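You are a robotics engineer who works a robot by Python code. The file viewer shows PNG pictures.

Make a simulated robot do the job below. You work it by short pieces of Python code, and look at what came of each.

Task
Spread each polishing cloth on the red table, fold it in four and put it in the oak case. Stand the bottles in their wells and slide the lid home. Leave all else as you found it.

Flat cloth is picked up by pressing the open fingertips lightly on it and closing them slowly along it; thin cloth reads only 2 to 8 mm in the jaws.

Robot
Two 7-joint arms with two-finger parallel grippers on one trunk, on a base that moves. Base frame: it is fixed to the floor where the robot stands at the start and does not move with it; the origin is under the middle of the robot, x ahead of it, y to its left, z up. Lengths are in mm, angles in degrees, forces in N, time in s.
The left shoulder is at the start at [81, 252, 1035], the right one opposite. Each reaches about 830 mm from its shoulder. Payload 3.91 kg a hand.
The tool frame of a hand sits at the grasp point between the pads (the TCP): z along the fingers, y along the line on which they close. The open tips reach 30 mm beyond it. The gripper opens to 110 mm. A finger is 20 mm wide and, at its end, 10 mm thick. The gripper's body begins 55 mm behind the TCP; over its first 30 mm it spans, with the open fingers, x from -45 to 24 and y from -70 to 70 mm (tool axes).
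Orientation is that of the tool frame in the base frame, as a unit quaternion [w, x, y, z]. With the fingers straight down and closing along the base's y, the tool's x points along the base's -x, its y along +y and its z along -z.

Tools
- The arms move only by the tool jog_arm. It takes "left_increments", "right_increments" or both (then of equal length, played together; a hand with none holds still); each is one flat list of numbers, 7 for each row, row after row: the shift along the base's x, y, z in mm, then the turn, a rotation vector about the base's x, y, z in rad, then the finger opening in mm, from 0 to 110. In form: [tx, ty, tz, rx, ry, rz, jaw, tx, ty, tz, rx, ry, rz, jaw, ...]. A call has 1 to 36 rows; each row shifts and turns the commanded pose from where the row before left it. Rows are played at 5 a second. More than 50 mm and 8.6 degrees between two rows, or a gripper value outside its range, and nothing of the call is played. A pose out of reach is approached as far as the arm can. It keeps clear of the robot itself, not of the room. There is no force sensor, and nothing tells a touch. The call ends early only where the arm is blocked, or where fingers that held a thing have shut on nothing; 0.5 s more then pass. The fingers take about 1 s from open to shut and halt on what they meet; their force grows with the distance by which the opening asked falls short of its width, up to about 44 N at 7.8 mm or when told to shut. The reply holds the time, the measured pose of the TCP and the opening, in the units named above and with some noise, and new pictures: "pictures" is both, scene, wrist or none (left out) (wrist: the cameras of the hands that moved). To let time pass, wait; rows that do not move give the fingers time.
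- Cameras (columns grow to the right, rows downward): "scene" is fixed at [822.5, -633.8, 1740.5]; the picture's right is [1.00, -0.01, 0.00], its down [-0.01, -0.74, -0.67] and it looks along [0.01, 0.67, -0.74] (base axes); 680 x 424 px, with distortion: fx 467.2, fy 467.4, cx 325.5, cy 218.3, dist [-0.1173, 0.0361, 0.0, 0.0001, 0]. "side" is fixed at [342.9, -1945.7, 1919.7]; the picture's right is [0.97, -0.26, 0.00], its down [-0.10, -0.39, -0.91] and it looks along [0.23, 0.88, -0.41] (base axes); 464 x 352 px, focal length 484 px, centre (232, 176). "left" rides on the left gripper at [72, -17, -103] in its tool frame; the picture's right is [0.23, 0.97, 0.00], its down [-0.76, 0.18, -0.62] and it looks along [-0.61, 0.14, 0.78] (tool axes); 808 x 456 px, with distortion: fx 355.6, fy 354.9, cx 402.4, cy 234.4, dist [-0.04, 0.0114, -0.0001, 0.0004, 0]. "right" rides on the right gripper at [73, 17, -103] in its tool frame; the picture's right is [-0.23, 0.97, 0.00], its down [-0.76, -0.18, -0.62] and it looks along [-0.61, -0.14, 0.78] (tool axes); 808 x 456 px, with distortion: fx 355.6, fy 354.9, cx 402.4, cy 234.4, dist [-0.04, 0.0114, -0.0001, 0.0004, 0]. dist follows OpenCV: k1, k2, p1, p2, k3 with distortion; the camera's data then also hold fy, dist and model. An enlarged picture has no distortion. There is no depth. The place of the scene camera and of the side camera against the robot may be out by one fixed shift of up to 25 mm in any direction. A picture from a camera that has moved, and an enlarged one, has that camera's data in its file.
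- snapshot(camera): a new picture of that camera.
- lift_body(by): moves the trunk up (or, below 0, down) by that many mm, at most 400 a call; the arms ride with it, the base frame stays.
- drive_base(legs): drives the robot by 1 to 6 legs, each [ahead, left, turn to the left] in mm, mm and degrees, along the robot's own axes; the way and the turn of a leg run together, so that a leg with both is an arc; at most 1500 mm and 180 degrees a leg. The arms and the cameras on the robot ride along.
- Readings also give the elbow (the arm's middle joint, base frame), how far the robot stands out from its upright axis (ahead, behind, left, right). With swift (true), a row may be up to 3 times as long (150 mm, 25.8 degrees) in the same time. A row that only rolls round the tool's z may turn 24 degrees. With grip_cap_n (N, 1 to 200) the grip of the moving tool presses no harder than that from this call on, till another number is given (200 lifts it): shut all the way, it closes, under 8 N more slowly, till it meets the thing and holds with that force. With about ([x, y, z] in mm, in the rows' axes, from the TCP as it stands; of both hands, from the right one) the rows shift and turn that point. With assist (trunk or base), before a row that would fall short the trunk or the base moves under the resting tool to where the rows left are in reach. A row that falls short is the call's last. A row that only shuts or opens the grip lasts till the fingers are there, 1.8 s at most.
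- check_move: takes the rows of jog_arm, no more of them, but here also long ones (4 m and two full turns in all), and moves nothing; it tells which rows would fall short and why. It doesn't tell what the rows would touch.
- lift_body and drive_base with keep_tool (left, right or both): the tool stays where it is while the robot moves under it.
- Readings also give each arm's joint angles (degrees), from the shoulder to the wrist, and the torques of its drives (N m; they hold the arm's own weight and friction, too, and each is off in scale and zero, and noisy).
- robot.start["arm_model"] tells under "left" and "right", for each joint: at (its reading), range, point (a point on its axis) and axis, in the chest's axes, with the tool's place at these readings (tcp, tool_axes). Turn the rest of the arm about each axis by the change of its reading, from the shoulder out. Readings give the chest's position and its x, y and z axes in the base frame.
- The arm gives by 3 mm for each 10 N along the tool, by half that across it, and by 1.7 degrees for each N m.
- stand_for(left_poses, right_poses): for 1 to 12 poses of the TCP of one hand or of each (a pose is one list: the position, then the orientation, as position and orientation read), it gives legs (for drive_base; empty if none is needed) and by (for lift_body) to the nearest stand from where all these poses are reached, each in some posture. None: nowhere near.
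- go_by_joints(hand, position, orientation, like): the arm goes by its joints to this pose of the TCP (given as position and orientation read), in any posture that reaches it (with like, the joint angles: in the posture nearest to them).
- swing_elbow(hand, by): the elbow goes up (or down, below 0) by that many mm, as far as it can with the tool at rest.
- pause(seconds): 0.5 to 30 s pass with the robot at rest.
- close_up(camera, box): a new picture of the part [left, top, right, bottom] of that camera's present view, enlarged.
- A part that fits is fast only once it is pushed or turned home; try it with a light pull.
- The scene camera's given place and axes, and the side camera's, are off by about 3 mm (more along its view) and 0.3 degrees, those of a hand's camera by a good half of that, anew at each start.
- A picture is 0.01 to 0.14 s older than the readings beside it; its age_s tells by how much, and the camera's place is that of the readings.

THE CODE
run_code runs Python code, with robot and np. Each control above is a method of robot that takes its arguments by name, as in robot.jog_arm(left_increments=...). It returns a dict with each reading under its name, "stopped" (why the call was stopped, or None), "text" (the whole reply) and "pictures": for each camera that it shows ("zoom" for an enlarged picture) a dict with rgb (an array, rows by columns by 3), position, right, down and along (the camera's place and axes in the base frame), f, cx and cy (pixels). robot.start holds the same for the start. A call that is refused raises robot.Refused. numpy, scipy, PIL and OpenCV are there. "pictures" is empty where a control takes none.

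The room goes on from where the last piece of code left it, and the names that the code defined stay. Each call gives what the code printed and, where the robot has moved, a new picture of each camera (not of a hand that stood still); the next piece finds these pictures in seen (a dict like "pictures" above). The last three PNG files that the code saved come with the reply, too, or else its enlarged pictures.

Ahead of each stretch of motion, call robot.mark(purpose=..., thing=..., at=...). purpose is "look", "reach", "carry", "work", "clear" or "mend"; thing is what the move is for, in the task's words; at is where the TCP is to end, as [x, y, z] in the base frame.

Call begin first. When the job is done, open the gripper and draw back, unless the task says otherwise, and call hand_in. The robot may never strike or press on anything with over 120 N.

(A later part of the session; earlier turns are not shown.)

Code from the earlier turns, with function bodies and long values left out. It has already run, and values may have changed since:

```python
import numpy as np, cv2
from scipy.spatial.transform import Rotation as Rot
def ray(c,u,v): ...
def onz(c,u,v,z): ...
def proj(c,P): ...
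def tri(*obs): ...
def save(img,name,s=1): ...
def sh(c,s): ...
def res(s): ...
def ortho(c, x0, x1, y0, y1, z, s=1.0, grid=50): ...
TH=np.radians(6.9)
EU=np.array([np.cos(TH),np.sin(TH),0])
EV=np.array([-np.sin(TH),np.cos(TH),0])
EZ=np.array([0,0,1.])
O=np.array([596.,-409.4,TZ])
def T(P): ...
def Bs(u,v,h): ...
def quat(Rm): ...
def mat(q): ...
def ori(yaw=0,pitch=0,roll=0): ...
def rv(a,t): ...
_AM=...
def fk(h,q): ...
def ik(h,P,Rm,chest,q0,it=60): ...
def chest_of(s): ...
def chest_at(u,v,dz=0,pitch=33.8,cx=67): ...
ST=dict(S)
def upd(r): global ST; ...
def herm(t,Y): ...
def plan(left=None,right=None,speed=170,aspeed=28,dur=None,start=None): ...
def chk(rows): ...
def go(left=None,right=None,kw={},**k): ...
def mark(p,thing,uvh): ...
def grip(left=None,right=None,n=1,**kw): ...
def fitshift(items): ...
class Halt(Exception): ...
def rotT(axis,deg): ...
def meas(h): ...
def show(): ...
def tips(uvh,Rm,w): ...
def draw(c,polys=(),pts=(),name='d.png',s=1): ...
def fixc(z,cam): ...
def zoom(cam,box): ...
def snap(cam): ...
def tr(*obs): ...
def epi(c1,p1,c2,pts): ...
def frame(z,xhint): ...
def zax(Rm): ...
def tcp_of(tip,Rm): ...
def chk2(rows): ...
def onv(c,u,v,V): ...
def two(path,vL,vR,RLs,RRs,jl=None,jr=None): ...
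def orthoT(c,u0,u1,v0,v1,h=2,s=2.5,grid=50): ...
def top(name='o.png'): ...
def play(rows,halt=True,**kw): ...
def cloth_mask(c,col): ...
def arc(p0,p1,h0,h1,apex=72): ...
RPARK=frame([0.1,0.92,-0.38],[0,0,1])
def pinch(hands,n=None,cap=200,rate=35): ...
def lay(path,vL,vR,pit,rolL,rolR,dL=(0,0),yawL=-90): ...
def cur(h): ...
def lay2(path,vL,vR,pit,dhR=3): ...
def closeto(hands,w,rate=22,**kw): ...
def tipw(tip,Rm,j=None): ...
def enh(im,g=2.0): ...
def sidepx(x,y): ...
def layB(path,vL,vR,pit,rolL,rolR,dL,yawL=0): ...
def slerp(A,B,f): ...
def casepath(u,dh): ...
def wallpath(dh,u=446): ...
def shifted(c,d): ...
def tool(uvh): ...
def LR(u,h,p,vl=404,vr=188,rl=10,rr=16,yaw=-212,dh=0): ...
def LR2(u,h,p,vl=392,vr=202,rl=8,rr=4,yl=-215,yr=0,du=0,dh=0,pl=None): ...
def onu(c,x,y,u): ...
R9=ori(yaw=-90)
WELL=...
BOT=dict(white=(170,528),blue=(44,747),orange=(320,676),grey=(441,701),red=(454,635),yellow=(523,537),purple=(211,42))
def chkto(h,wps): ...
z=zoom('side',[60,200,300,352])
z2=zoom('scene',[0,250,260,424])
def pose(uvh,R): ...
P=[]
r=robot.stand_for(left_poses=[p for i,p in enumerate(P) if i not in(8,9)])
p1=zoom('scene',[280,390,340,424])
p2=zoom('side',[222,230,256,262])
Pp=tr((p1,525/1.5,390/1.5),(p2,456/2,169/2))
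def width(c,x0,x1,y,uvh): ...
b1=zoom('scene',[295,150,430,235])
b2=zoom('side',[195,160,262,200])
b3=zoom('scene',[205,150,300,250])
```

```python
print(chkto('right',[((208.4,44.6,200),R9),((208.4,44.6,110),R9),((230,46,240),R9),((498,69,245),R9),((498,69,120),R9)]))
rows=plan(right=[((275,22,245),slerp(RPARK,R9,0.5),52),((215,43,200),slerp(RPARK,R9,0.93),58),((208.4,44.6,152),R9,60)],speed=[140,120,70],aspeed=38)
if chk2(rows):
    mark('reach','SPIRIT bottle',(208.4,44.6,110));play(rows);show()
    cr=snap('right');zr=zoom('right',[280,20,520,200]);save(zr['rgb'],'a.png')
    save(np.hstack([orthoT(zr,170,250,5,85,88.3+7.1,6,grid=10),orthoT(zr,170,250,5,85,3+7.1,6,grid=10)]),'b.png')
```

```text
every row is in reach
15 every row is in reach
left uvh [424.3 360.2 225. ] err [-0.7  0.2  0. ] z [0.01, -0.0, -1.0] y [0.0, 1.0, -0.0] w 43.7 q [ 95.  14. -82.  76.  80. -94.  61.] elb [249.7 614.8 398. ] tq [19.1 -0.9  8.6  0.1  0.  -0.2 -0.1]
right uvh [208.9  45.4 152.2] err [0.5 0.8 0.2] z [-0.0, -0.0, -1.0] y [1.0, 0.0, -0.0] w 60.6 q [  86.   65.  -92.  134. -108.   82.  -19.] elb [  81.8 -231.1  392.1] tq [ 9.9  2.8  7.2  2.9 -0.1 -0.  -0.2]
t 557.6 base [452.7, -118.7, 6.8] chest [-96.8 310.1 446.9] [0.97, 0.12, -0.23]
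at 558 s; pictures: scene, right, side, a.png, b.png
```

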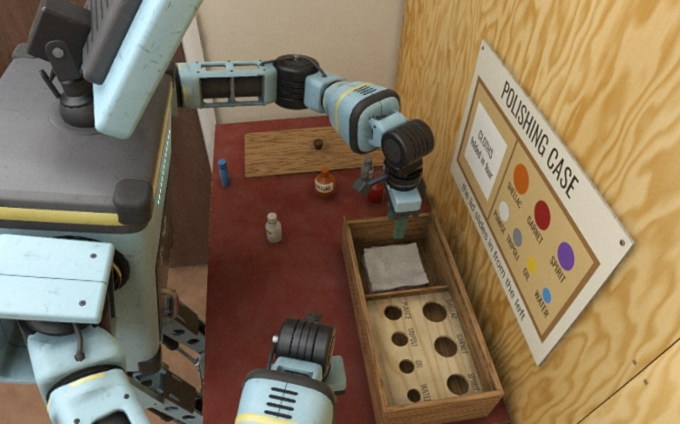

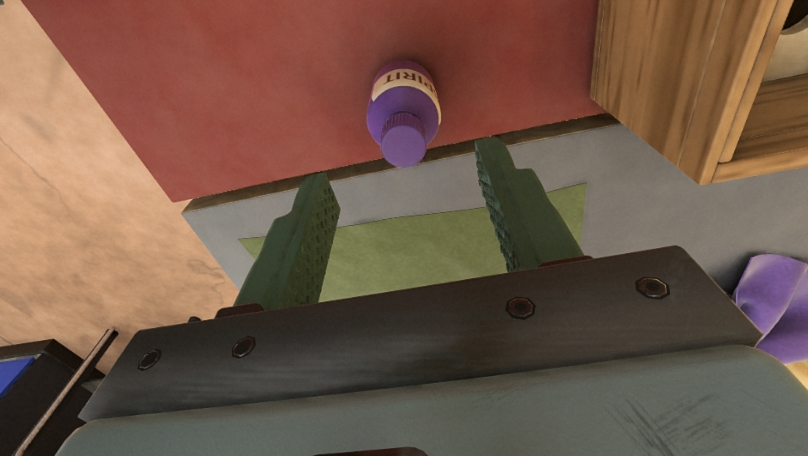

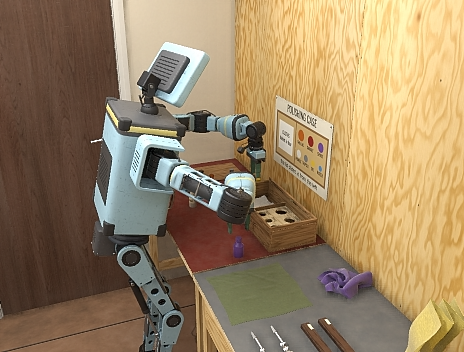

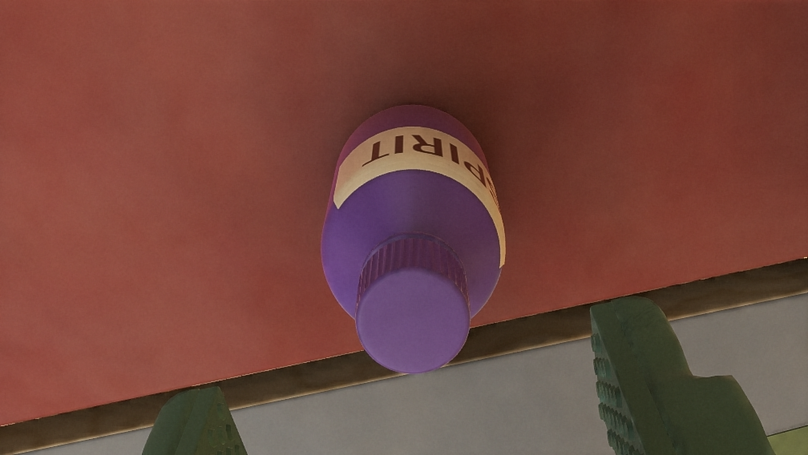

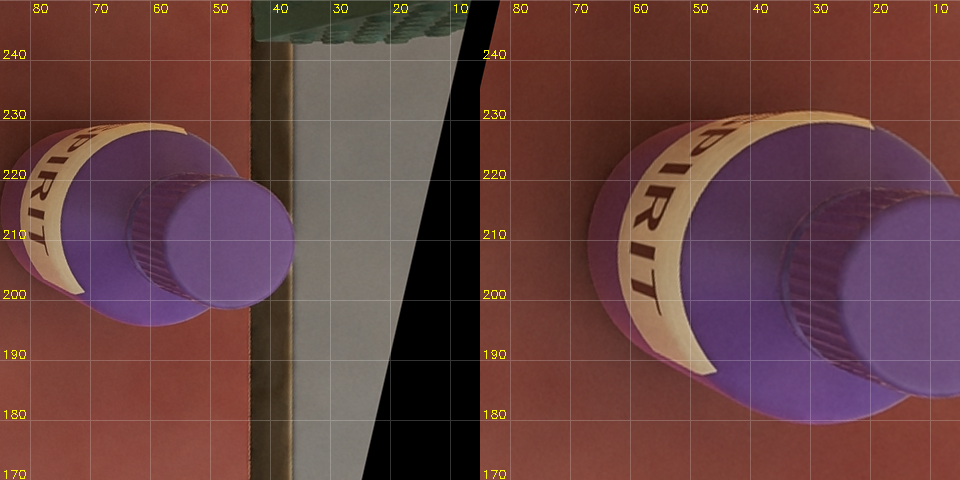

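```python
play(plan(right=[((209.2,46,128),R9,52),((209.2,46,110.5),R9,44)],speed=[60,40]))
grip(right=0,grip_cap_n=25);show()
zr=zoom('right',[280,20,520,230]);save(zr['rgb'],'a.png')
p2=zoom('side',[215,215,265,262]);save(p2['rgb'],'b.png',2)
```

```text
left uvh [424.1 360.2 225. ] err [-0.9  0.2  0. ] z [0.01, -0.0, -1.0] y [0.0, 1.0, -0.0] w 43.7 q [ 95.  14. -82.  76.  80. -94.  61.] elb [249.7 614.8 398. ] tq [19.6 -0.8  8.5 -0.2 -0.1 -0.2 -0.1]
right uvh [209.1  46.6 110.6] err [-0.1  0.6  0.1] z [0.0, -0.0, -1.0] y [1.0, -0.0, 0.0] w 21.6 q [  81.   63.  -95.  131. -114.   78.  -19.] elb [  84.5 -226.3  374. ] tq [10.6  3.1  7.   3.6 -0.1  0.  -0.1]
t 560.4 base [452.7, -118.7, 6.8] chest [-96.9 310.1 446.9] [0.97, 0.12, -0.23]
at 560 s; pictures: scene, right, side, a.png, b.png
```

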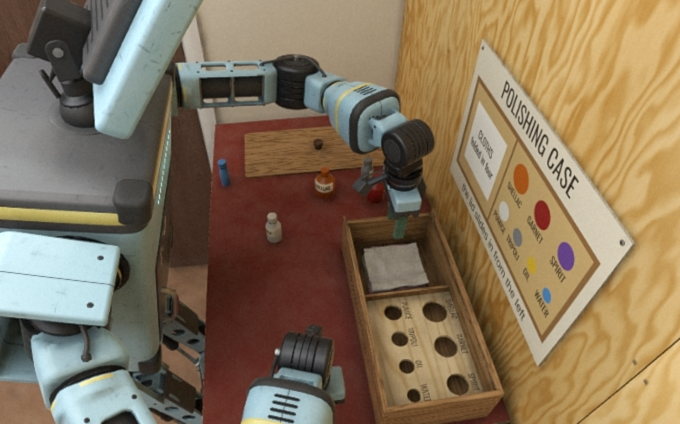

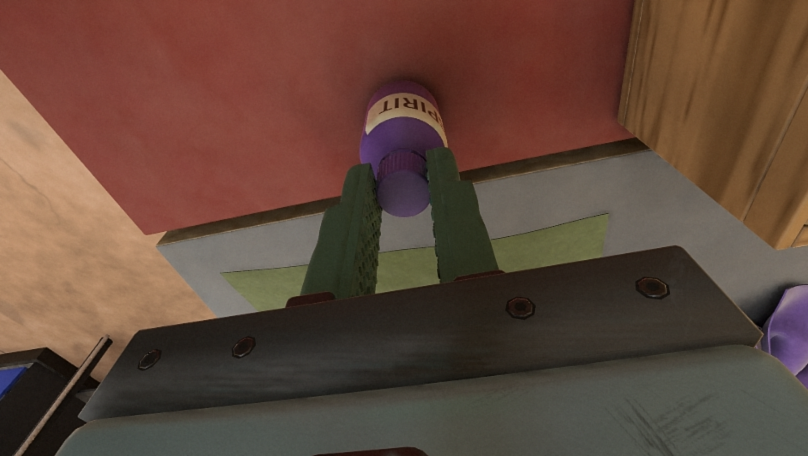

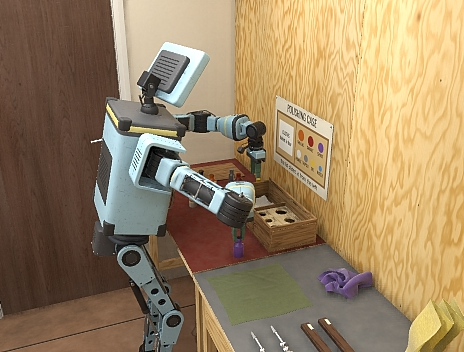

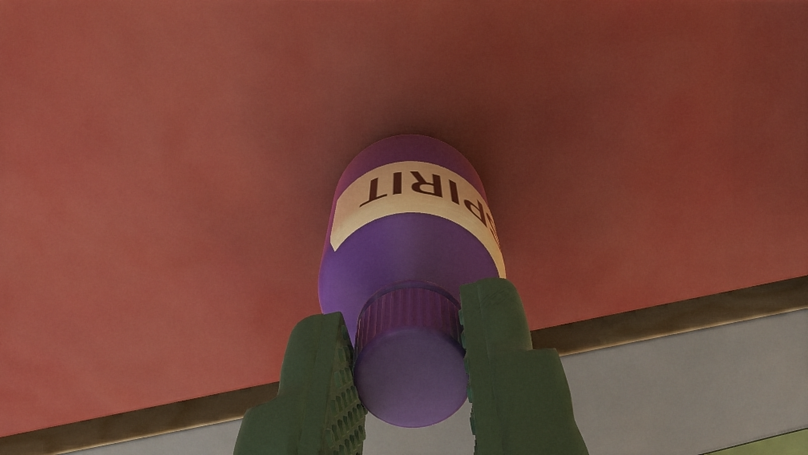

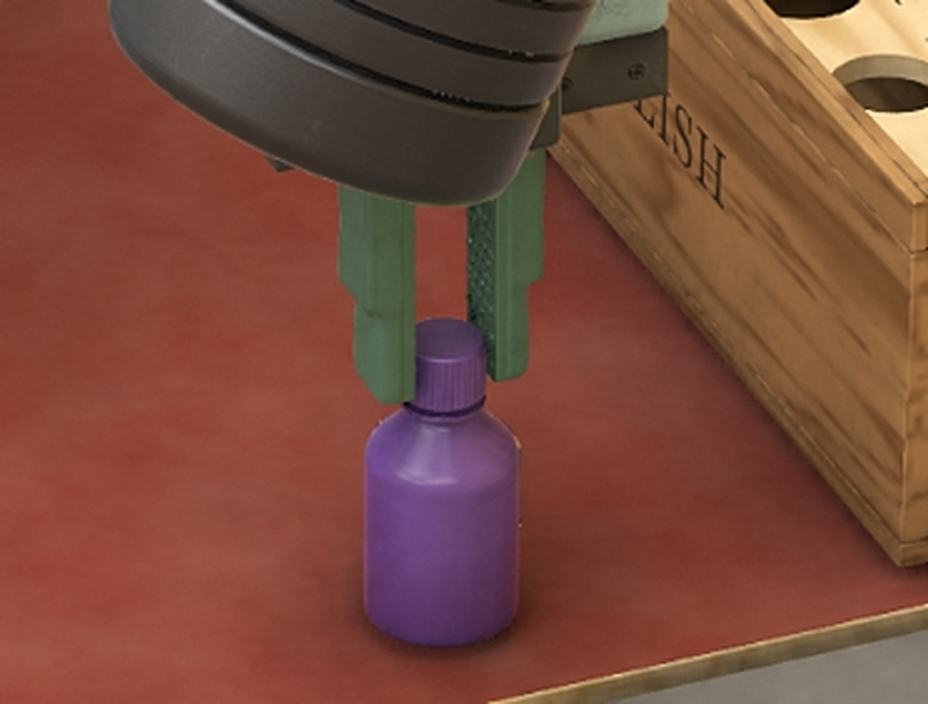

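```python
mark('carry','SPIRIT bottle',(498.2,68.9,120))
rows=plan(right=[((211,46.5,170),R9,None),((265,51,250),R9,None),((400,62,258),R9,None),((492,68.5,238),R9,None),((498.2,68.9,190),R9,None)],speed=[110,160,190,160,80])
chk2(rows);play(rows);show()
zr=zoom('right',[300,0,510,160]);save(zr['rgb'],'a.png')
hT=T(meas('right')[0])[2]
save(np.hstack([orthoT(zr,460,540,40,110,52.5+7.1,7,grid=10),orthoT(zr,460,540,40,110,hT-110.6+3+7.1,7,grid=10)]),'b.png')
p1=zoom('scene',[425,345,495,410]);save(p1['rgb'],'c.png',1.5)
```

```text
16 every row is in reach
left uvh [424.2 360.1 225.1] err [-0.8  0.1  0.1] z [0.01, -0.0, -1.0] y [0.0, 1.0, -0.0] w 43.7 q [ 95.  14. -82.  76.  80. -94.  61.] elb [248.5 614.  397.8] tq [19.6 -0.4  8.6 -0.4 -0.  -0.2 -0.1]
right uvh [497.8  69.8 189.8] err [-0.4  0.9 -0.2] z [0.0, -0.0, -1.0] y [1.0, 0.0, 0.0] w 21.6 q [ 95.  29. -86.  62. -96.  86. -56.] elb [225.4 -75.1 402. ] tq [21.6  1.3  7.9  2.  -0.1 -0.  -0.1]
t 564.0 base [452.7, -118.7, 6.9] chest [-97.4 310.2 447.7] [0.97, 0.12, -0.23]
at 564 s; pictures: scene, right, side, a.png, b.png, c.png
```

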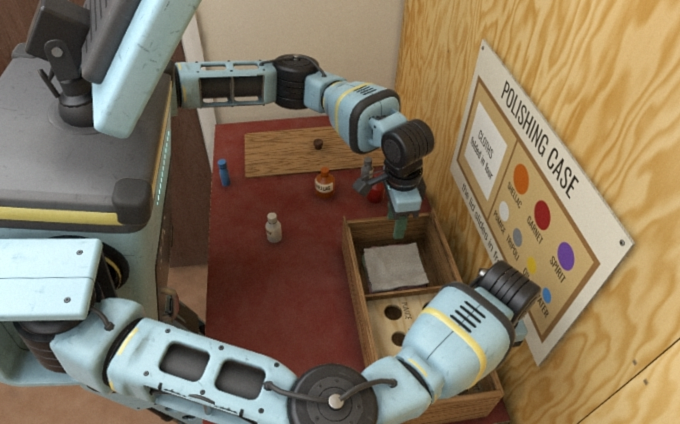

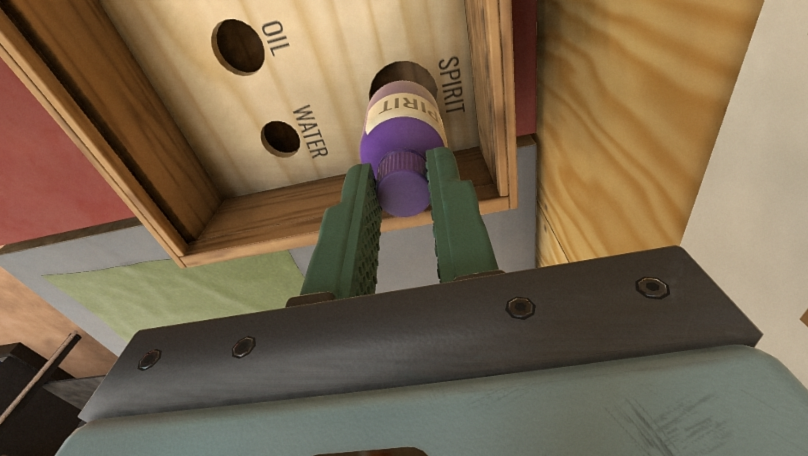

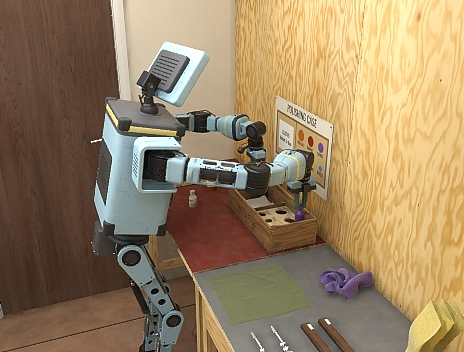

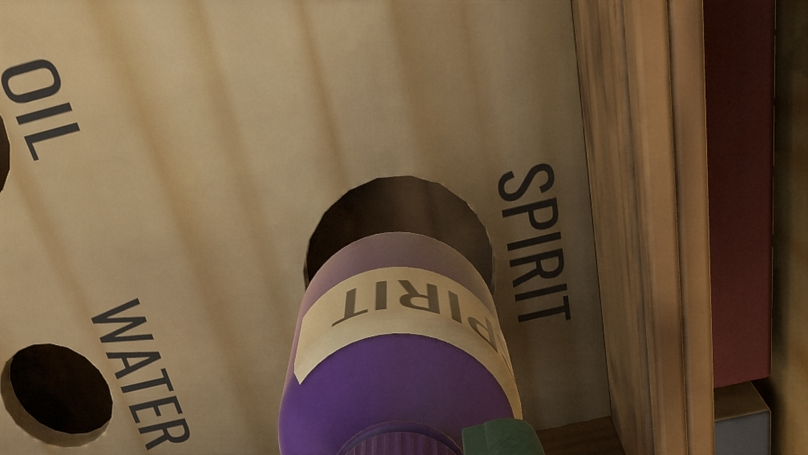

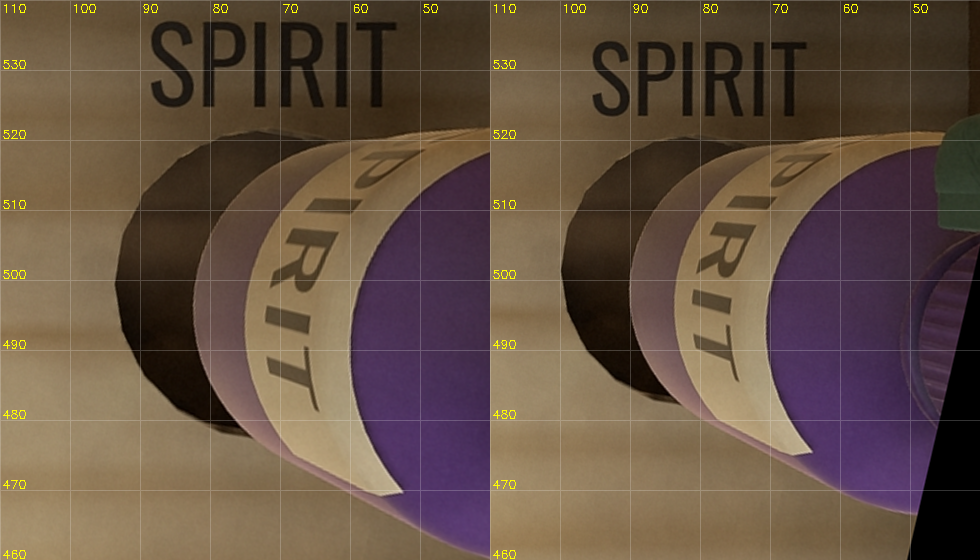

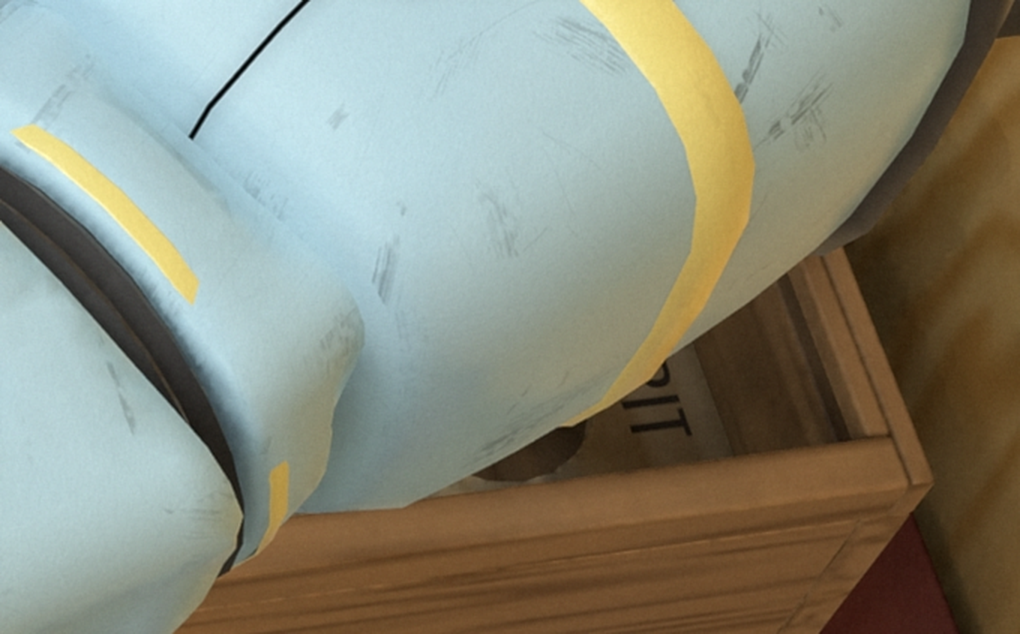

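```python
from scipy.optimize import least_squares
from scipy.ndimage import map_coordinates,gaussian_filter1d
def samp(c,UV,h):
    P=O+UV[...,0:1]*EU+UV[...,1:2]*EV+h*EZ;q=proj(c,P);im=c['rgb'].astype(float)
    ok=(q[...,0]>1)&(q[...,0]<im.shape[1]-2)&(q[...,1]>1)&(q[...,1]<im.shape[0]-2)
    return np.stack([map_coordinates(im[...,k],[q[...,1],q[...,0]],order=1) for k in range(3)],-1),ok
def cfit(c,c0,r,h,span=75,win=(4,2,1.2),free=False,mid=None,outer=False):
    """fit circle on plane h; arc of +-span about the direction toward the camera"""
    c0=np.array(c0,float);cam=T(np.array(c['position']))
    for w in win:
        a0=np.arctan2(cam[1]-c0[1],cam[0]-c0[0]) if mid is None else np.radians(mid)
        A=a0+np.radians(np.linspace(-span,span,61));D=np.stack([np.cos(A),np.sin(A)],-1)
        rs=np.arange(r-w-0.6,r+w+0.6,0.05)
        S,ok=samp(c,c0+D[:,None,:]*rs[None,:,None],h)
        G=np.linalg.norm(gaussian_filter1d(np.log(S+12),4,axis=1,order=1),axis=-1);G[:,:12]=0;G[:,-12:]=0
        i=G.argmax(1);good=ok.all(1);pts=(c0+D*rs[i][:,None])[good];wt=np.sqrt(G.max(1)[good]/G.max(1)[good].max())
        f=lambda x:wt*(np.linalg.norm(pts-x[:2],axis=1)-(x[2] if free else r))
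        s=least_squares(f,np.r_[c0,r] if free else c0,loss='cauchy',f_scale=0.15);c0=s.x[:2]
        if free:r=s.x[2]
    res=np.abs(np.linalg.norm(pts-c0,axis=1)-r)
    return c0,r,np.median(res),pts
def cshow(c,c0,r,h,pts=None,s=7,R=32):
    u0,u1,v0,v1=c0[0]-R,c0[0]+R,c0[1]-R,c0[1]+R
    im=orthoT(c,u0,u1,v0,v1,h,s,grid=10)
    for a in np.radians(np.arange(0,360,6)):
        cv2.circle(im,(int(round((v1-c0[1]-r*np.sin(a))*s)),int(round((u1-c0[0]-r*np.cos(a))*s))),1,(0,255,255),-1)
    return im[:2*R*s-1,:2*R*s-1]
cr=snap('right');zo=zoom('right',[180,0,480,180])
for h in (56,58,60,62):
    a=cfit(zo,(409,122),15.5,h,span=90,free=True);b=cfit(zo,(409,62),13.5,h,span=90,free=True);c=cfit(zo,(499,71.5),22,h,span=75)
    print(h,a[0].round(1),round(a[1],2),b[0].round(1),round(b[1],2),c[0].round(1),np.linalg.norm(a[0]-b[0]).round(2),np.linalg.norm(a[0]-c[0]).round(2))
w=cfit(zr,(499,71.5),22,59.6,span=75);wf=cfit(zr,(499,71.5),22,59.6,span=80,free=True)
hb=hT-110.6+3+7.1
b=cfit(zr,(498,69),21,hb,span=65);bf=cfit(zr,(498,69),21,hb,span=70,free=True)
print(w[:3],wf[:3]);print(b[:3],bf[:3])
save(np.hstack([cshow(zr,w[0],22,59.6),cshow(zr,b[0],21,hb)]),'a.png')
```

```text
56 [408.5 122.3] 15.53 [408.3  61.8] 13.57 [499.3  70.8] 60.5 104.39
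58 [409.4 122.4] 15.39 [409.2  62.5] 13.46 [499.4  71.1] 59.99 103.61
60 [410.3 122.6] 15.26 [410.1  63.1] 13.34 [499.5  71.5] 59.47 102.81
62 [411.2 122.8] 15.13 [411.   63.8] 13.23 [499.6  71.9] 58.97 102.02
(array([499.5,  71.4]), 22, np.float64(0.05656630998333867)) (array([499.5,  71.7]), np.float64(21.8182761391126), np.float64(0.05802371376358195))
(array([498.3,  69.2]), 21, np.float64(0.001790398256037662)) (array([498.3,  69.3]), np.float64(20.961669993374702), np.float64(0.0033942524749051017))
at 564 s; pictures: a.png
```

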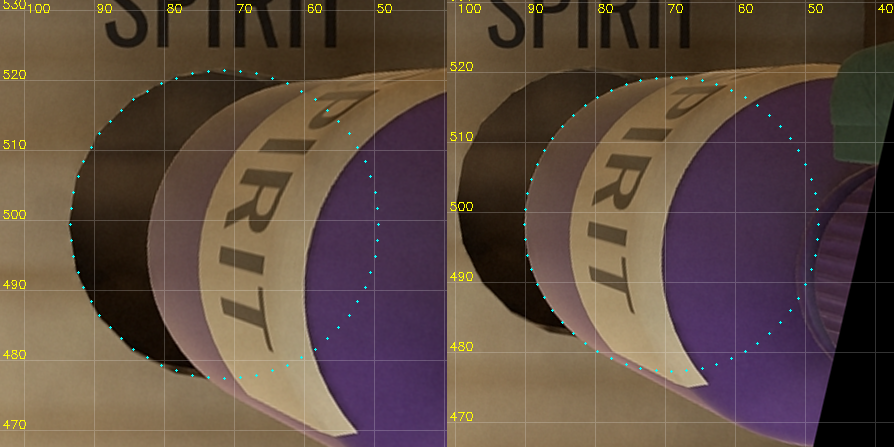

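```python
def align(hand,rw,rb,hplate,hang,guess,name='a.png'):
    """hang: told TCP height minus told height of the bottle's bottom; returns (well - foot) in u,v"""
    z=zoom(hand,[300,0,510,160]);p=T(meas(hand)[0]);hb=p[2]-hang+3
    b=cfit(z,p[:2],rb,hb,span=62,win=(3,1.5,1))
    d=b[0]-T(np.array(z['position']))[:2]
    w=cfit(z,guess,rw,hplate,span=68,win=(2.0,1.2,0.8) if hb-hplate>15 else (1.0,0.7))
    save(np.hstack([cshow(z,w[0],rw,hplate),cshow(z,b[0],rb,hb)]),name)
    print('tcp',p.round(2),'foot',b[0].round(2),round(b[2],2),'well',w[0].round(2),round(w[2],2),'corr',(w[0]-b[0]).round(2),'gap',round(hb-3-hplate,1))
    return w[0]-b[0],w[0],z
pc=T(cur('right')[0])
play(plan(right=[((pc[0]+1.1,pc[1]+2.1,176),R9,None),((pc[0]+1.1,pc[1]+2.1,166.5),R9,None)],speed=[40,30]));show()
d,wc,z=align('right',21.9,21,58,104.3,(499.4,71.1));save(z['rgb'],'b.png')
```

```text
left uvh [424.2 360.1 225. ] err [-0.8  0.1  0. ] z [0.01, -0.0, -1.0] y [0.0, 1.0, -0.0] w 43.7 q [ 95.  14. -82.  76.  80. -94.  61.] elb [248.5 614.  397.8] tq [19.7 -0.8  8.8 -0.2  0.  -0.1 -0.1]
right uvh [499.1  71.9 166.1] err [-0.2  0.9 -0.4] z [0.0, -0.0, -1.0] y [1.0, -0.0, 0.0] w 21.6 q [ 93.  28. -87.  60. -97.  84. -57.] elb [226.3 -69.1 389.9] tq [21.6  1.3  7.7  1.9 -0.1  0.  -0.1]
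t 565.2 base [452.7, -118.7, 6.8] chest [-97.5 310.2 447.7] [0.97, 0.12, -0.23]
tcp [499.1  71.8 166.1] foot [499.7  71.2] 0.01 well [499.3  71.1] 0.09 corr [-0.4 -0.1] gap 3.8
at 565 s; pictures: scene, right, side, a.png, b.png
```

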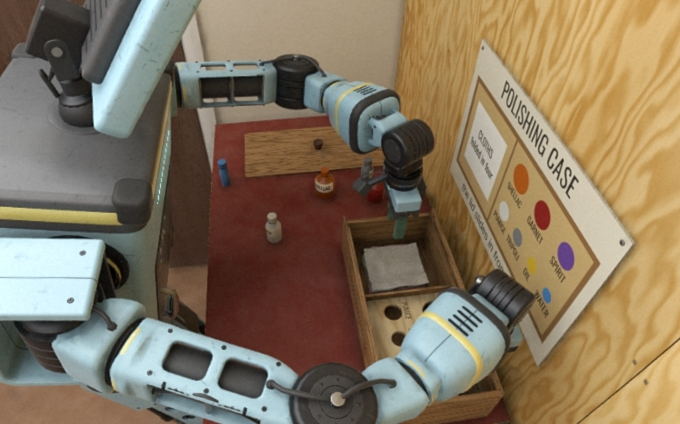

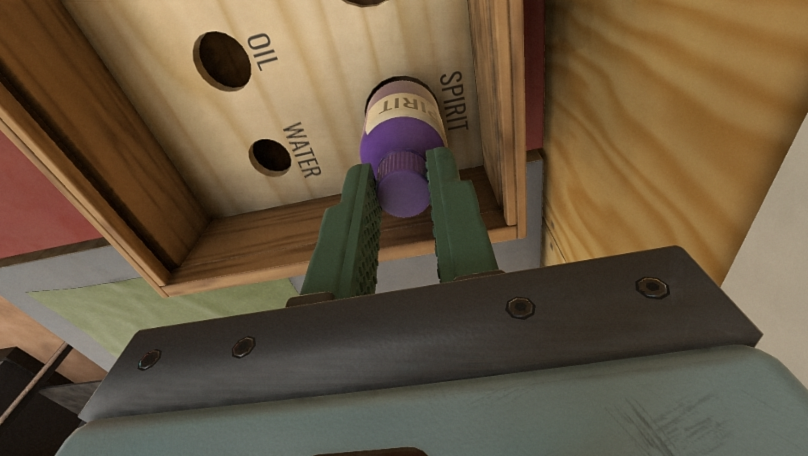

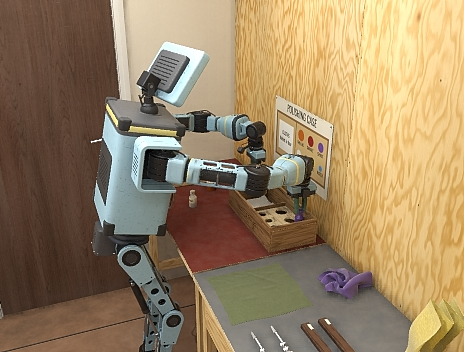

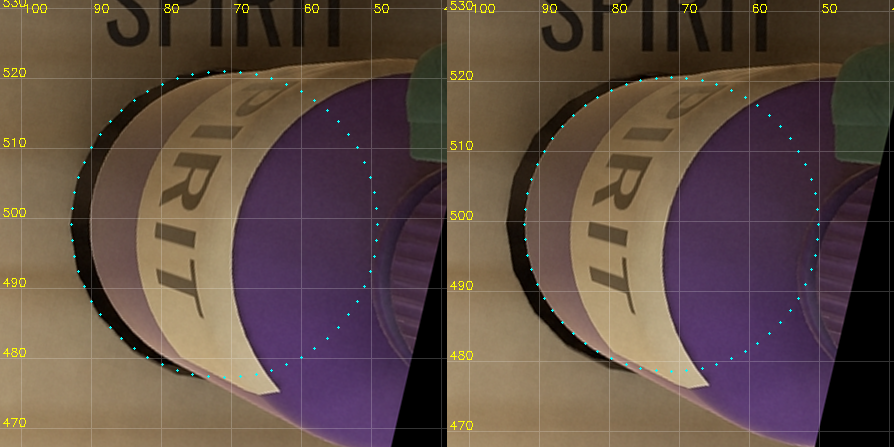

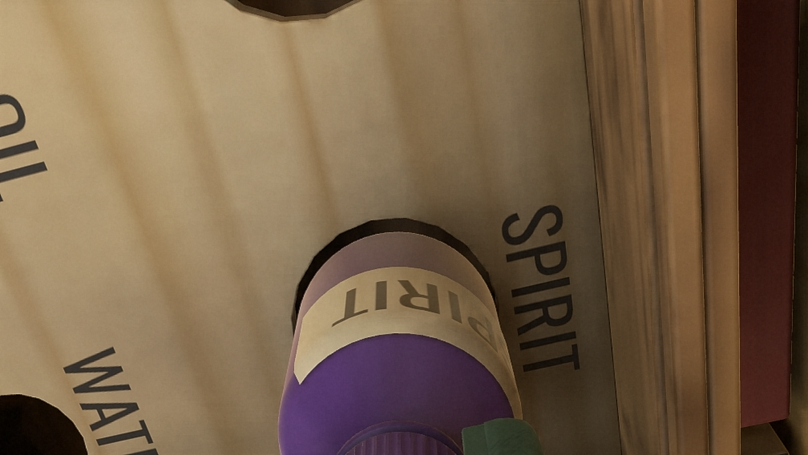

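```python
def insert(hand,d,h1,h2):
    pc=T(cur(hand)[0]);Rm=cur(hand)[1];u,v=pc[0]+d[0],pc[1]+d[1]
    play(plan(**{hand:[((u,v,h1),Rm,None)]},speed=18))
    e=T(meas(hand)[0])-np.array([u,v,h1]);print('entry err',e.round(2))
    if e[2]>1.3: return False
    play(plan(**{hand:[((u,v,h2),Rm,None)]},speed=40))
    e=T(meas(hand)[0])-np.array([u,v,h2]);print('seat err',e.round(2))
    return True
ok=insert('right',(-0.3,0),155,121);show()
zr=zoom('right',[280,20,520,230]);save(zr['rgb'],'a.png')
p2=zoom('side',[275,190,320,230]);save(p2['rgb'],'b.png',2)
```

```text
entry err [ 0.5  0.5 -0.1]
seat err [0.2 0.5 0.5]
left uvh [424.2 360.1 225.1] err [-0.8  0.1  0.1] z [0.01, -0.0, -1.0] y [0.0, 1.0, -0.0] w 43.7 q [ 95.  14. -82.  76.  80. -94.  61.] elb [248.5 614.  397.8] tq [19.4 -0.9  8.6 -0.2 -0.  -0.2 -0.1]
right uvh [499.2  71.4 121.5] err [0.2 0.4 0.5] z [0.0, -0.0, -1.0] y [1.0, -0.0, 0.0] w 21.6 q [ 89.  26. -88.  57. -99.  80. -58.] elb [225.6 -60.2 369.2] tq [20.9  0.8  7.2  1.6 -0.  -0.  -0.1]
t 567.9 base [452.7, -118.7, 6.8] chest [-97.5 310.2 447.7] [0.97, 0.12, -0.23]
at 568 s; pictures: scene, right, side, a.png, b.png
```

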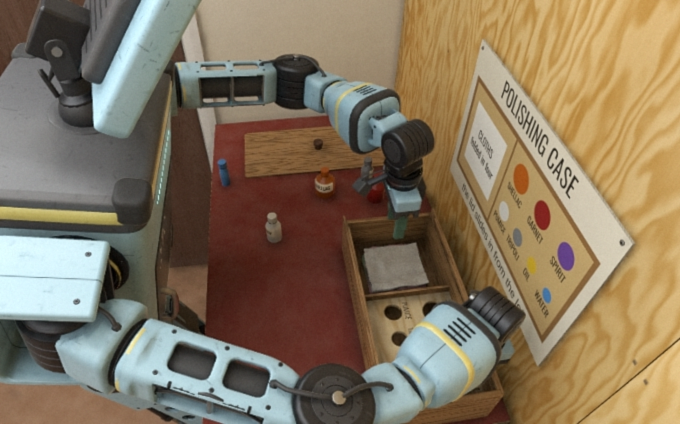

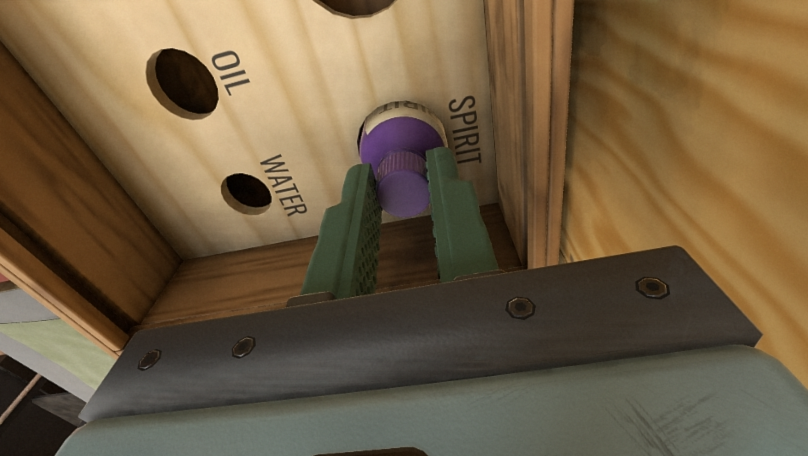

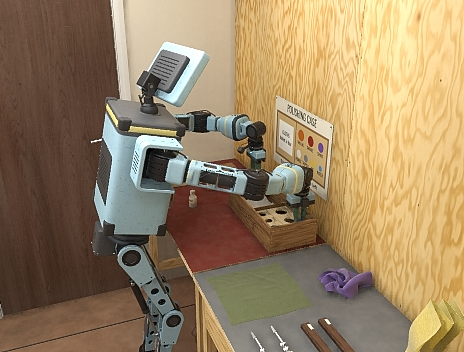

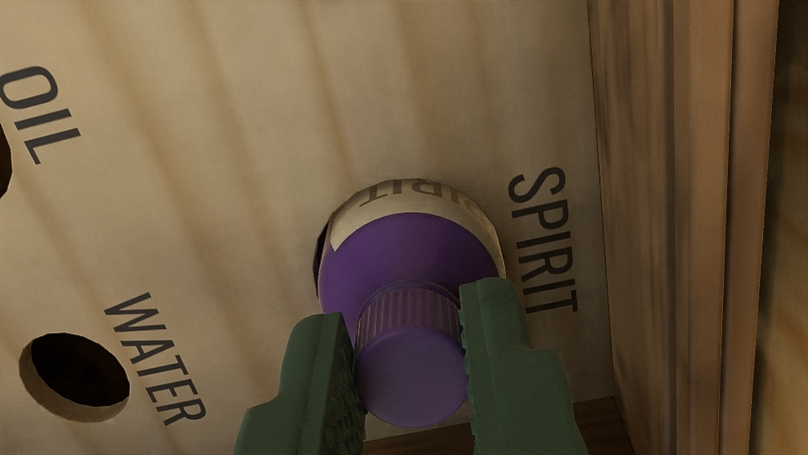

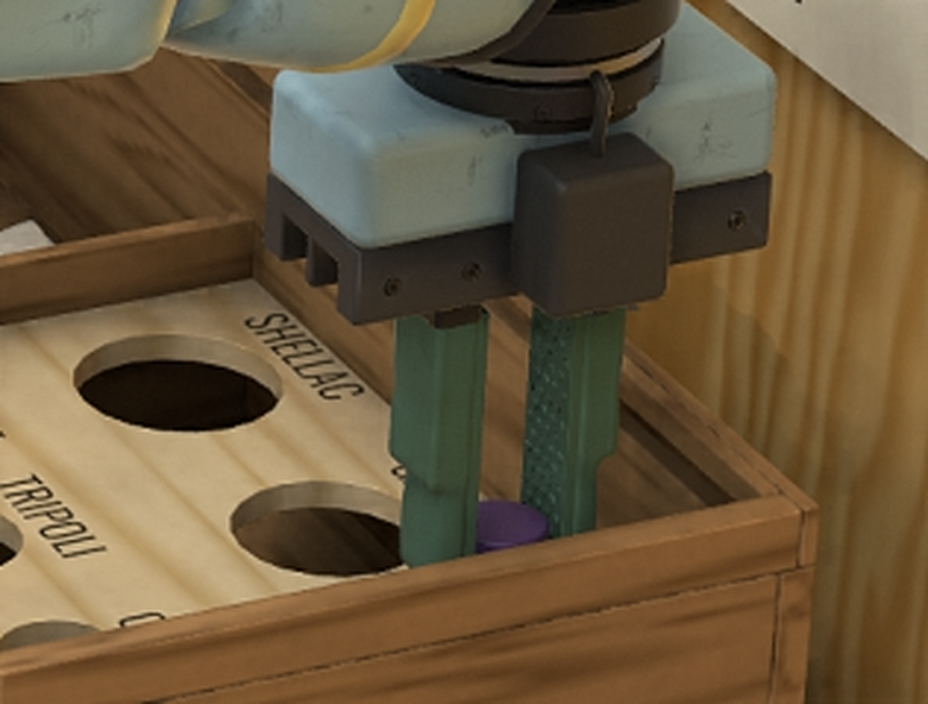

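```python
mark('clear','SPIRIT bottle',(250,-20,260))
grip(right=36)
pc=T(cur('right')[0])
rows=plan(right=[((pc[0],pc[1],180),R9,38),((450,55,250),R9,44),((250,-20,262),ori(yaw=-90,roll=10),44)],speed=[90,150,190])
if chk2(rows):play(rows)
show()
def chestpose(u,v,psi):
    Rz=Rot.from_euler('z',TH+np.radians(psi))
    return Bs(u,v,447),(Rz*Rot.from_euler('y',np.radians(13.4))).as_matrix()
q0=ST['left_joint angles']
tg=[('w_'+k,(WELL[k][0]-4,WELL[k][1]-2),(118,250)) for k in ['orange','red','white','grey','yellow','blue']]+[('b_'+k,BOT[k],(107,200)) for k in ['orange','red','white','grey','yellow','blue']]+[('knob',(323,862),(50,150)),('lid in',(446,700),(150,)),('lid end',(446,247),(150,))]
for (cu,cv_,psi) in [(-200,206,-45),(-230,230,-55),(-175,200,-38),(-215,215,-50)]:
    ch=chestpose(cu,cv_,psi);print(cu,cv_,psi,'shoulder',T(ch[0]+ch[1]@np.array([20,252,0])).round(0))
    for nm,uv,hs in tg:
        out=[]
        for h in hs:
            q,e,pts=ik('left',Bs(*uv,h),ori(yaw=-45),ch,q0)
            out.append((round(e),q.round(0).astype(int).tolist()))
        print('  ',nm,out)
```

```text
13 every row is in reach
left uvh [424.3 360.2 224.9] err [-0.7  0.2 -0.1] z [0.01, -0.0, -1.0] y [0.0, 1.0, -0.0] w 43.7 q [ 95.  14. -82.  76.  80. -94.  61.] elb [249.6 614.9 396.9] tq [19.6 -0.7  8.6  0.  -0.1 -0.2 -0. ]
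right uvh [249.5 -19.  262.2] err [-0.5  1.   0.2] z [0.0, 0.17, -0.99] y [1.0, 0.0, 0.0] w 42.4 q [ 95.  78. -79. 126. -84.  86. -42.] elb [  22.8 -260.1  432.8] tq [ 9.7  1.3  8.3  0.6  0.2  0.  -0.1]
t 571.4 base [452.7, -118.7, 6.9] chest [-96.7 310.3 446.5] [0.97, 0.12, -0.23]
-200 206 -45 shoulder [ -8. 370. 442.]
   w_orange [(0, [81, 65, -82, 76, 84, -76, 12]), (0, [93, 68, -77, 82, 86, -94, 13])]
   w_red [(0, [84, 52, -82, 67, 82, -79, 14]), (0, [96, 56, -78, 73, 84, -94, 16])]
   w_white [(0, [79, 74, -84, 101, 80, -74, 28]), (0, [91, 78, -76, 106, 88, -92, 28])]
   w_grey [(0, [81, 64, -83, 95, 79, -77, 31]), (0, [92, 67, -76, 100, 86, -94, 32])]
   w_yellow [(0, [83, 55, -83, 87, 78, -80, 33]), (0, [94, 57, -77, 93, 85, -95, 35])]
   w_blue [(0, [84, 45, -83, 78, 78, -81, 33]), (0, [96, 47, -78, 83, 84, -95, 35])]
   b_orange [(0, [76, 124, -111, 97, 104, -46, -36]), (0, [85, 134, -98, 102, 99, -67, -35])]
   b_red [(0, [79, 104, -103, 72, 110, -57, -38]), (0, [85, 111, -91, 78, 101, -74, -35])]
   b_white [(0, [63, 129, -114, 140, 57, -36, 22]), (13, [67, 146, -98, 143, 89, -49, -6])]
   b_grey [(0, [84, 106, -112, 63, 116, -57, -51]), (0, [87, 113, -95, 70, 104, -74, -46])]
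   b_yellow [(0, [75, 90, -91, 64, 104, -64, -29]), (0, [84, 96, -83, 70, 96, -79, -26])]
   b_blue [(0, [40, 122, -146, 112, 71, 24, -7]), (17, [43, 146, -133, 117, 163, -19, -109])]
   knob [(0, [121, 116, -146, 37, 119, -61, -83]), (0, [98, 123, -116, 52, 112, -68, -76])]
   lid in [(0, [85, 109, -104, 66, 109, -65, -48])]
   lid end [(0, [82, 74, -81, 94, 83, -79, 20])]
-230 230 -55 shoulder [-12. 359. 442.]
   w_orange [(0, [79, 76, -82, 76, 88, -73, 10]), (0, [91, 80, -76, 81, 87, -92, 12])]
   w_red [(0, [82, 63, -81, 67, 85, -77, 13]), (0, [94, 67, -76, 73, 85, -94, 15])]
   w_white [(0, [76, 85, -84, 101, 84, -70, 27]), (0, [89, 89, -76, 106, 90, -90, 26])]
   w_grey [(0, [78, 76, -83, 95, 82, -74, 31]), (0, [91, 79, -76, 100, 88, -92, 31])]
   w_yellow [(0, [80, 66, -82, 88, 81, -77, 33]), (0, [92, 69, -76, 93, 86, -94, 34])]
   w_blue [(0, [83, 56, -82, 79, 80, -79, 33]), (0, [94, 59, -77, 84, 85, -95, 34])]
   b_orange [(0, [81, 132, -118, 94, 107, -45, -40]), (0, [85, 143, -102, 99, 102, -65, -38])]
   b_red [(0, [85, 112, -114, 69, 114, -55, -42]), (0, [87, 120, -97, 75, 104, -72, -38])]
   b_white [(0, [61, 134, -120, 138, 56, -29, 25]), (5, [27, 146, -101, 143, 108, -7, -17])]
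   b_grey [(0, [93, 114, -122, 59, 118, -58, -54]), (0, [91, 122, -101, 66, 106, -73, -49])]
   b_yellow [(0, [78, 97, -103, 61, 114, -59, -34]), (0, [84, 105, -89, 67, 102, -75, -29])]
   b_blue [(28, [63, 146, -146, 111, -48, 17, 103]), (33, [46, 146, -142, 115, 163, -19, -105])]
   knob [(0, [124, 123, -146, 25, 121, -64, -90]), (0, [100, 130, -121, 46, 117, -69, -80])]
   lid in [(0, [91, 117, -111, 62, 112, -65, -52])]
   lid end [(0, [80, 85, -82, 93, 87, -75, 19])]
-175 200 -38 shoulder [ -5. 387. 442.]
   w_orange [(0, [83, 56, -82, 76, 81, -78, 13]), (0, [95, 59, -78, 81, 85, -94, 15])]
   w_red [(0, [86, 43, -83, 65, 80, -80, 15]), (0, [97, 46, -79, 71, 84, -95, 17])]
   w_white [(0, [81, 65, -84, 100, 78, -77, 29]), (0, [92, 68, -77, 105, 87, -94, 30])]
   w_grey [(0, [82, 55, -84, 94, 77, -80, 32]), (0, [94, 58, -77, 99, 86, -95, 34])]
   w_yellow [(0, [84, 45, -84, 86, 77, -81, 34]), (0, [95, 48, -78, 91, 84, -96, 36])]
   w_blue [(0, [86, 35, -84, 75, 77, -82, 33]), (0, [96, 37, -79, 81, 83, -96, 36])]
   b_orange [(0, [75, 119, -105, 100, 99, -48, -31]), (0, [84, 128, -94, 105, 97, -68, -32])]
   b_red [(0, [76, 98, -96, 76, 103, -59, -33]), (0, [83, 105, -86, 82, 97, -75, -31])]
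   b_white [(0, [64, 123, -109, 142, 56, -42, 23]), (22, [77, 139, -96, 143, 88, -61, -5])]
   b_grey [(0, [78, 101, -102, 68, 110, -58, -46]), (0, [85, 108, -90, 74, 101, -75, -42])]
   b_yellow [(0, [76, 83, -86, 67, 97, -67, -25]), (0, [85, 88, -80, 73, 92, -81, -23])]
   b_blue [(0, [31, 121, -133, 116, 74, 20, -12]), (8, [40, 146, -127, 121, 163, -18, -110])]
   knob [(0, [114, 110, -146, 47, 123, -55, -79]), (0, [93, 118, -113, 59, 112, -66, -71])]
   lid in [(0, [81, 104, -96, 70, 105, -66, -44])]
   lid end [(0, [84, 65, -82, 94, 81, -81, 22])]
-215 215 -50 shoulder [ -9. 362. 442.]
   w_orange [(0, [80, 71, -82, 77, 86, -75, 11]), (0, [92, 74, -76, 82, 87, -93, 12])]
   w_red [(0, [83, 58, -81, 68, 83, -78, 14]), (0, [95, 62, -77, 73, 85, -94, 16])]
   w_white [(0, [77, 80, -84, 101, 82, -72, 27]), (0, [90, 84, -76, 106, 89, -91, 27])]
   w_grey [(0, [80, 70, -83, 96, 80, -76, 31]), (0, [91, 74, -76, 101, 87, -93, 32])]
   w_yellow [(0, [82, 61, -82, 88, 80, -78, 33]), (0, [93, 64, -77, 93, 86, -94, 34])]
   w_blue [(0, [84, 51, -82, 79, 79, -80, 33]), (0, [95, 53, -78, 84, 84, -95, 35])]
   b_orange [(0, [78, 128, -115, 95, 107, -45, -39]), (0, [87, 139, -100, 100, 99, -67, -37])]
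   b_red [(0, [82, 108, -109, 71, 113, -56, -41]), (0, [86, 116, -94, 76, 102, -73, -37])]
   b_white [(0, [62, 132, -117, 138, 57, -32, 23]), (8, [36, 146, -98, 143, 97, -18, -9])]
   b_grey [(0, [89, 110, -118, 61, 118, -57, -53]), (0, [89, 118, -98, 67, 105, -73, -48])]
   b_yellow [(0, [76, 94, -97, 62, 109, -61, -32]), (0, [84, 100, -86, 69, 99, -77, -28])]
   b_blue [(6, [64, 146, -146, 111, -40, 14, 90]), (25, [45, 146, -138, 116, 163, -20, -107])]
   knob [(0, [123, 120, -146, 31, 120, -63, -87]), (0, [101, 127, -117, 48, 111, -70, -78])]
   lid in [(0, [89, 113, -108, 63, 111, -65, -50])]
   lid end [(0, [81, 80, -81, 94, 85, -77, 20])]
at 571 s; pictures: scene, right, side
```

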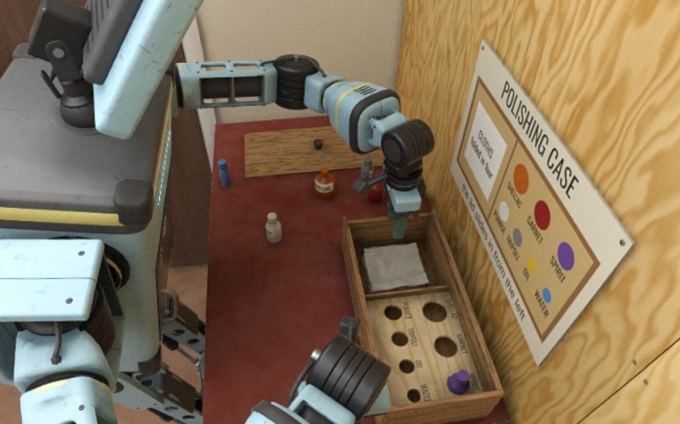

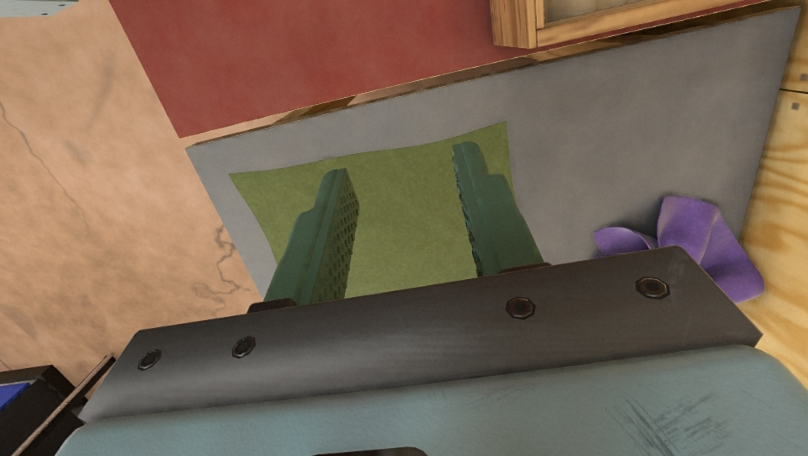

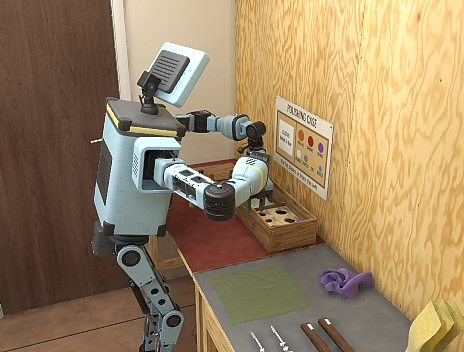

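```python
print('toe',T(onz(seen['scene'],202,400,0)) if 0 else '')
rg=_AM['left']['rg']
def trace(ch,pts,q,yaw):
    worst=0;mm=999;qq=np.array(q,float);mj=None
    for a,b in zip(pts[:-1],pts[1:]):
        for f in np.linspace(0,1,8)[1:]:
            qq,e,_=ik('left',Bs(*(np.array(a)*(1-f)+np.array(b)*f)),ori(yaw=yaw),ch,qq,it=25)
            worst=max(worst,e);m=np.minimum(qq-rg[:,0],rg[:,1]-qq)
            if m.min()<mm:mm=m.min();mj=m.argmin()+1
    return round(worst),round(mm),mj,qq
for (su,sv,psi) in [(-60,360,-20),(-50,370,-25),(-45,390,-20),(-70,340,-25),(-40,350,-30)]:
    s,c=np.sin(np.radians(psi)),np.cos(np.radians(psi))
    cu,cv_=su-(20*c-252*s),sv-(20*s+252*c)
    ch=chestpose(cu,cv_,psi);print('chest',round(cu),round(cv_),psi)
    qs,e,_=ik('left',Bs(420,360,250),ori(yaw=-30),ch,q0)
    for k in ['orange','red','white','grey','yellow','blue']:
        u,v=BOT[k];wu,wv,_=WELL[k]
        a=trace(ch,[(420,360,250),(u,v,200 if k not in('white','blue') else 160),(u,v,107)],qs,-30)
        b=trace(ch,[(420,360,250),(wu,wv,250),(wu,wv,118)],qs,-30)
        print('  ',k,a[:3],a[3].round().astype(int),b[:3],b[3].round().astype(int))
    a=trace(ch,[(420,360,250),(323,862,150),(323,862,50)],qs,-30);print('   knob',a[:3],a[3].round())
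```

```text
toe 
chest -165 130 -20
   orange (0, 23, np.int64(6)) [ 79  96 -95  84  96 -61 -24] (0, 20, np.int64(6)) [ 86  34 -82  57  79 -81  13]
   red (0, 22, np.int64(6)) [ 78  71 -81  52  93 -72 -30] (0, 20, np.int64(6)) [ 88  21 -82  45  78 -81  14]
   white (0, 9, np.int64(4)) [  75  109 -101  131   70  -56   17] (0, 19, np.int64(6)) [ 83  48 -83  88  77 -81  30]
   grey (0, 22, np.int64(6)) [ 76  71 -81  39  97 -73 -43] (0, 19, np.int64(6)) [ 84  38 -84  82  76 -83  34]
   yellow (0, 22, np.int64(6)) [ 83  53 -78  37  87 -77 -27] (0, 19, np.int64(6)) [ 86  29 -84  75  76 -83  36]
   blue (0, 5, np.int64(2)) [  88  137 -117  108   90  -51  -42] (0, 19, np.int64(6)) [ 87  18 -85  64  76 -83  36]
   knob (30, 1, np.int64(4)) [  66.   73. -126.   18.  158.  -61.  -81.]
chest -175 150 -25
   orange (0, 24, np.int64(6)) [ 80 102 -99  88  97 -59 -21] (0, 20, np.int64(6)) [ 85  39 -81  61  79 -81  16]
   red (0, 23, np.int64(6)) [ 76  78 -84  59  97 -69 -26] (0, 20, np.int64(6)) [ 87  26 -81  49  78 -81  17]
   white (0, 6, np.int64(4)) [  75  114 -104  134   68  -54   21] (0, 20, np.int64(6)) [ 82  52 -83  90  77 -81  33]
   grey (0, 23, np.int64(6)) [ 75  79 -85  48 102 -69 -39] (0, 19, np.int64(6)) [ 84  42 -83  84  76 -82  37]
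   yellow (0, 23, np.int64(6)) [ 80  61 -79  45  89 -76 -22] (0, 19, np.int64(6)) [ 85  33 -83  76  76 -83  38]
   blue (0, 1, np.int64(2)) [  82  141 -120  110   93  -44  -41] (0, 19, np.int64(6)) [ 86  22 -84  65  76 -83  38]
   knob (13, 4, np.int64(5)) [  55.   76. -114.   17.  160.  -63.  -80.]
chest -150 160 -20
   orange (0, 22, np.int64(6)) [ 79  98 -95  93  92 -60 -16] (0, 20, np.int64(6)) [ 86  33 -82  60  78 -82  18]
   red (0, 22, np.int64(6)) [ 78  75 -83  64  92 -71 -22] (0, 20, np.int64(6)) [ 88  19 -83  47  78 -82  18]
   white (0, 3, np.int64(4)) [  73  108 -101  136   65  -57   25] (0, 19, np.int64(6)) [ 83  45 -84  89  76 -82  35]
   grey (0, 22, np.int64(6)) [ 76  77 -84  55  97 -70 -33] (0, 19, np.int64(6)) [ 85  35 -84  83  75 -83  38]
   yellow (0, 22, np.int64(6)) [ 82  57 -80  50  86 -76 -17] (0, 19, np.int64(6)) [ 86  25 -85  74  75 -84  39]
   blue (0, 2, np.int64(2)) [  86  140 -118  115   86  -49  -37] (0, 19, np.int64(6)) [ 87  14 -85  62  76 -83  38]
   knob (0, 24, np.int64(6)) [  64.   79. -104.   32.  135.  -59.  -70.]
chest -195 120 -25
   orange (0, 24, np.int64(6)) [ 80  99 -99  78 101 -60 -29] (0, 20, np.int64(6)) [ 86  40 -80  55  80 -81   9]
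   red (0, 23, np.int64(6)) [ 76  72 -81  42  98 -72 -37] (0, 20, np.int64(6)) [ 87  27 -81  44  79 -81  11]
   white (0, 13, np.int64(4)) [  77  114 -103  127   74  -54   12] (0, 20, np.int64(6)) [ 82  54 -82  86  78 -80  27]
   grey (0, 14, np.int64(4)) [ 75  65 -79  16 101 -75 -57] (0, 19, np.int64(6)) [ 84  45 -82  82  77 -82  31]
   yellow (0, 16, np.int64(4)) [ 83  50 -77  18  89 -77 -39] (0, 19, np.int64(6)) [ 85  36 -83  75  77 -82  34]
   blue (0, 3, np.int64(2)) [  91  140 -118  103   93  -53  -46] (0, 19, np.int64(6)) [ 86  26 -83  65  76 -83  34]
   knob (71, 1, np.int64(5)) [  56.   77. -121.   19.  158.  -60.  -84.]
chest -183 142 -30
   orange (0, 25, np.int64(6)) [  84  108 -105   87   99  -57  -25] (0, 20, np.int64(6)) [ 84  49 -80  66  80 -80  17]
   red (0, 25, np.int64(6)) [ 76  85 -89  58 103 -66 -29] (0, 20, np.int64(6)) [ 86  36 -80  57  79 -81  20]
   white (0, 7, np.int64(4)) [  78  121 -110  133   69  -52   17] (0, 20, np.int64(6)) [ 81  60 -82  94  78 -79  34]
   grey (0, 25, np.int64(6)) [ 74  85 -92  46 111 -66 -43] (0, 19, np.int64(6)) [ 82  51 -82  89  77 -81  38]
   yellow (0, 24, np.int64(6)) [ 78  69 -80  47  93 -73 -23] (0, 19, np.int64(6)) [ 84  42 -82  82  76 -82  40]
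   blue (0, 1, np.int64(2)) [  71  139 -125  107  108  -32  -51] (0, 19, np.int64(6)) [ 85  32 -83  72  76 -83  40]
   knob (15, 1, np.int64(5)) [ 29.  73. -90.   3. 163. -70. -84.]
at 571 s; pictures: none, as the robot has not moved
```

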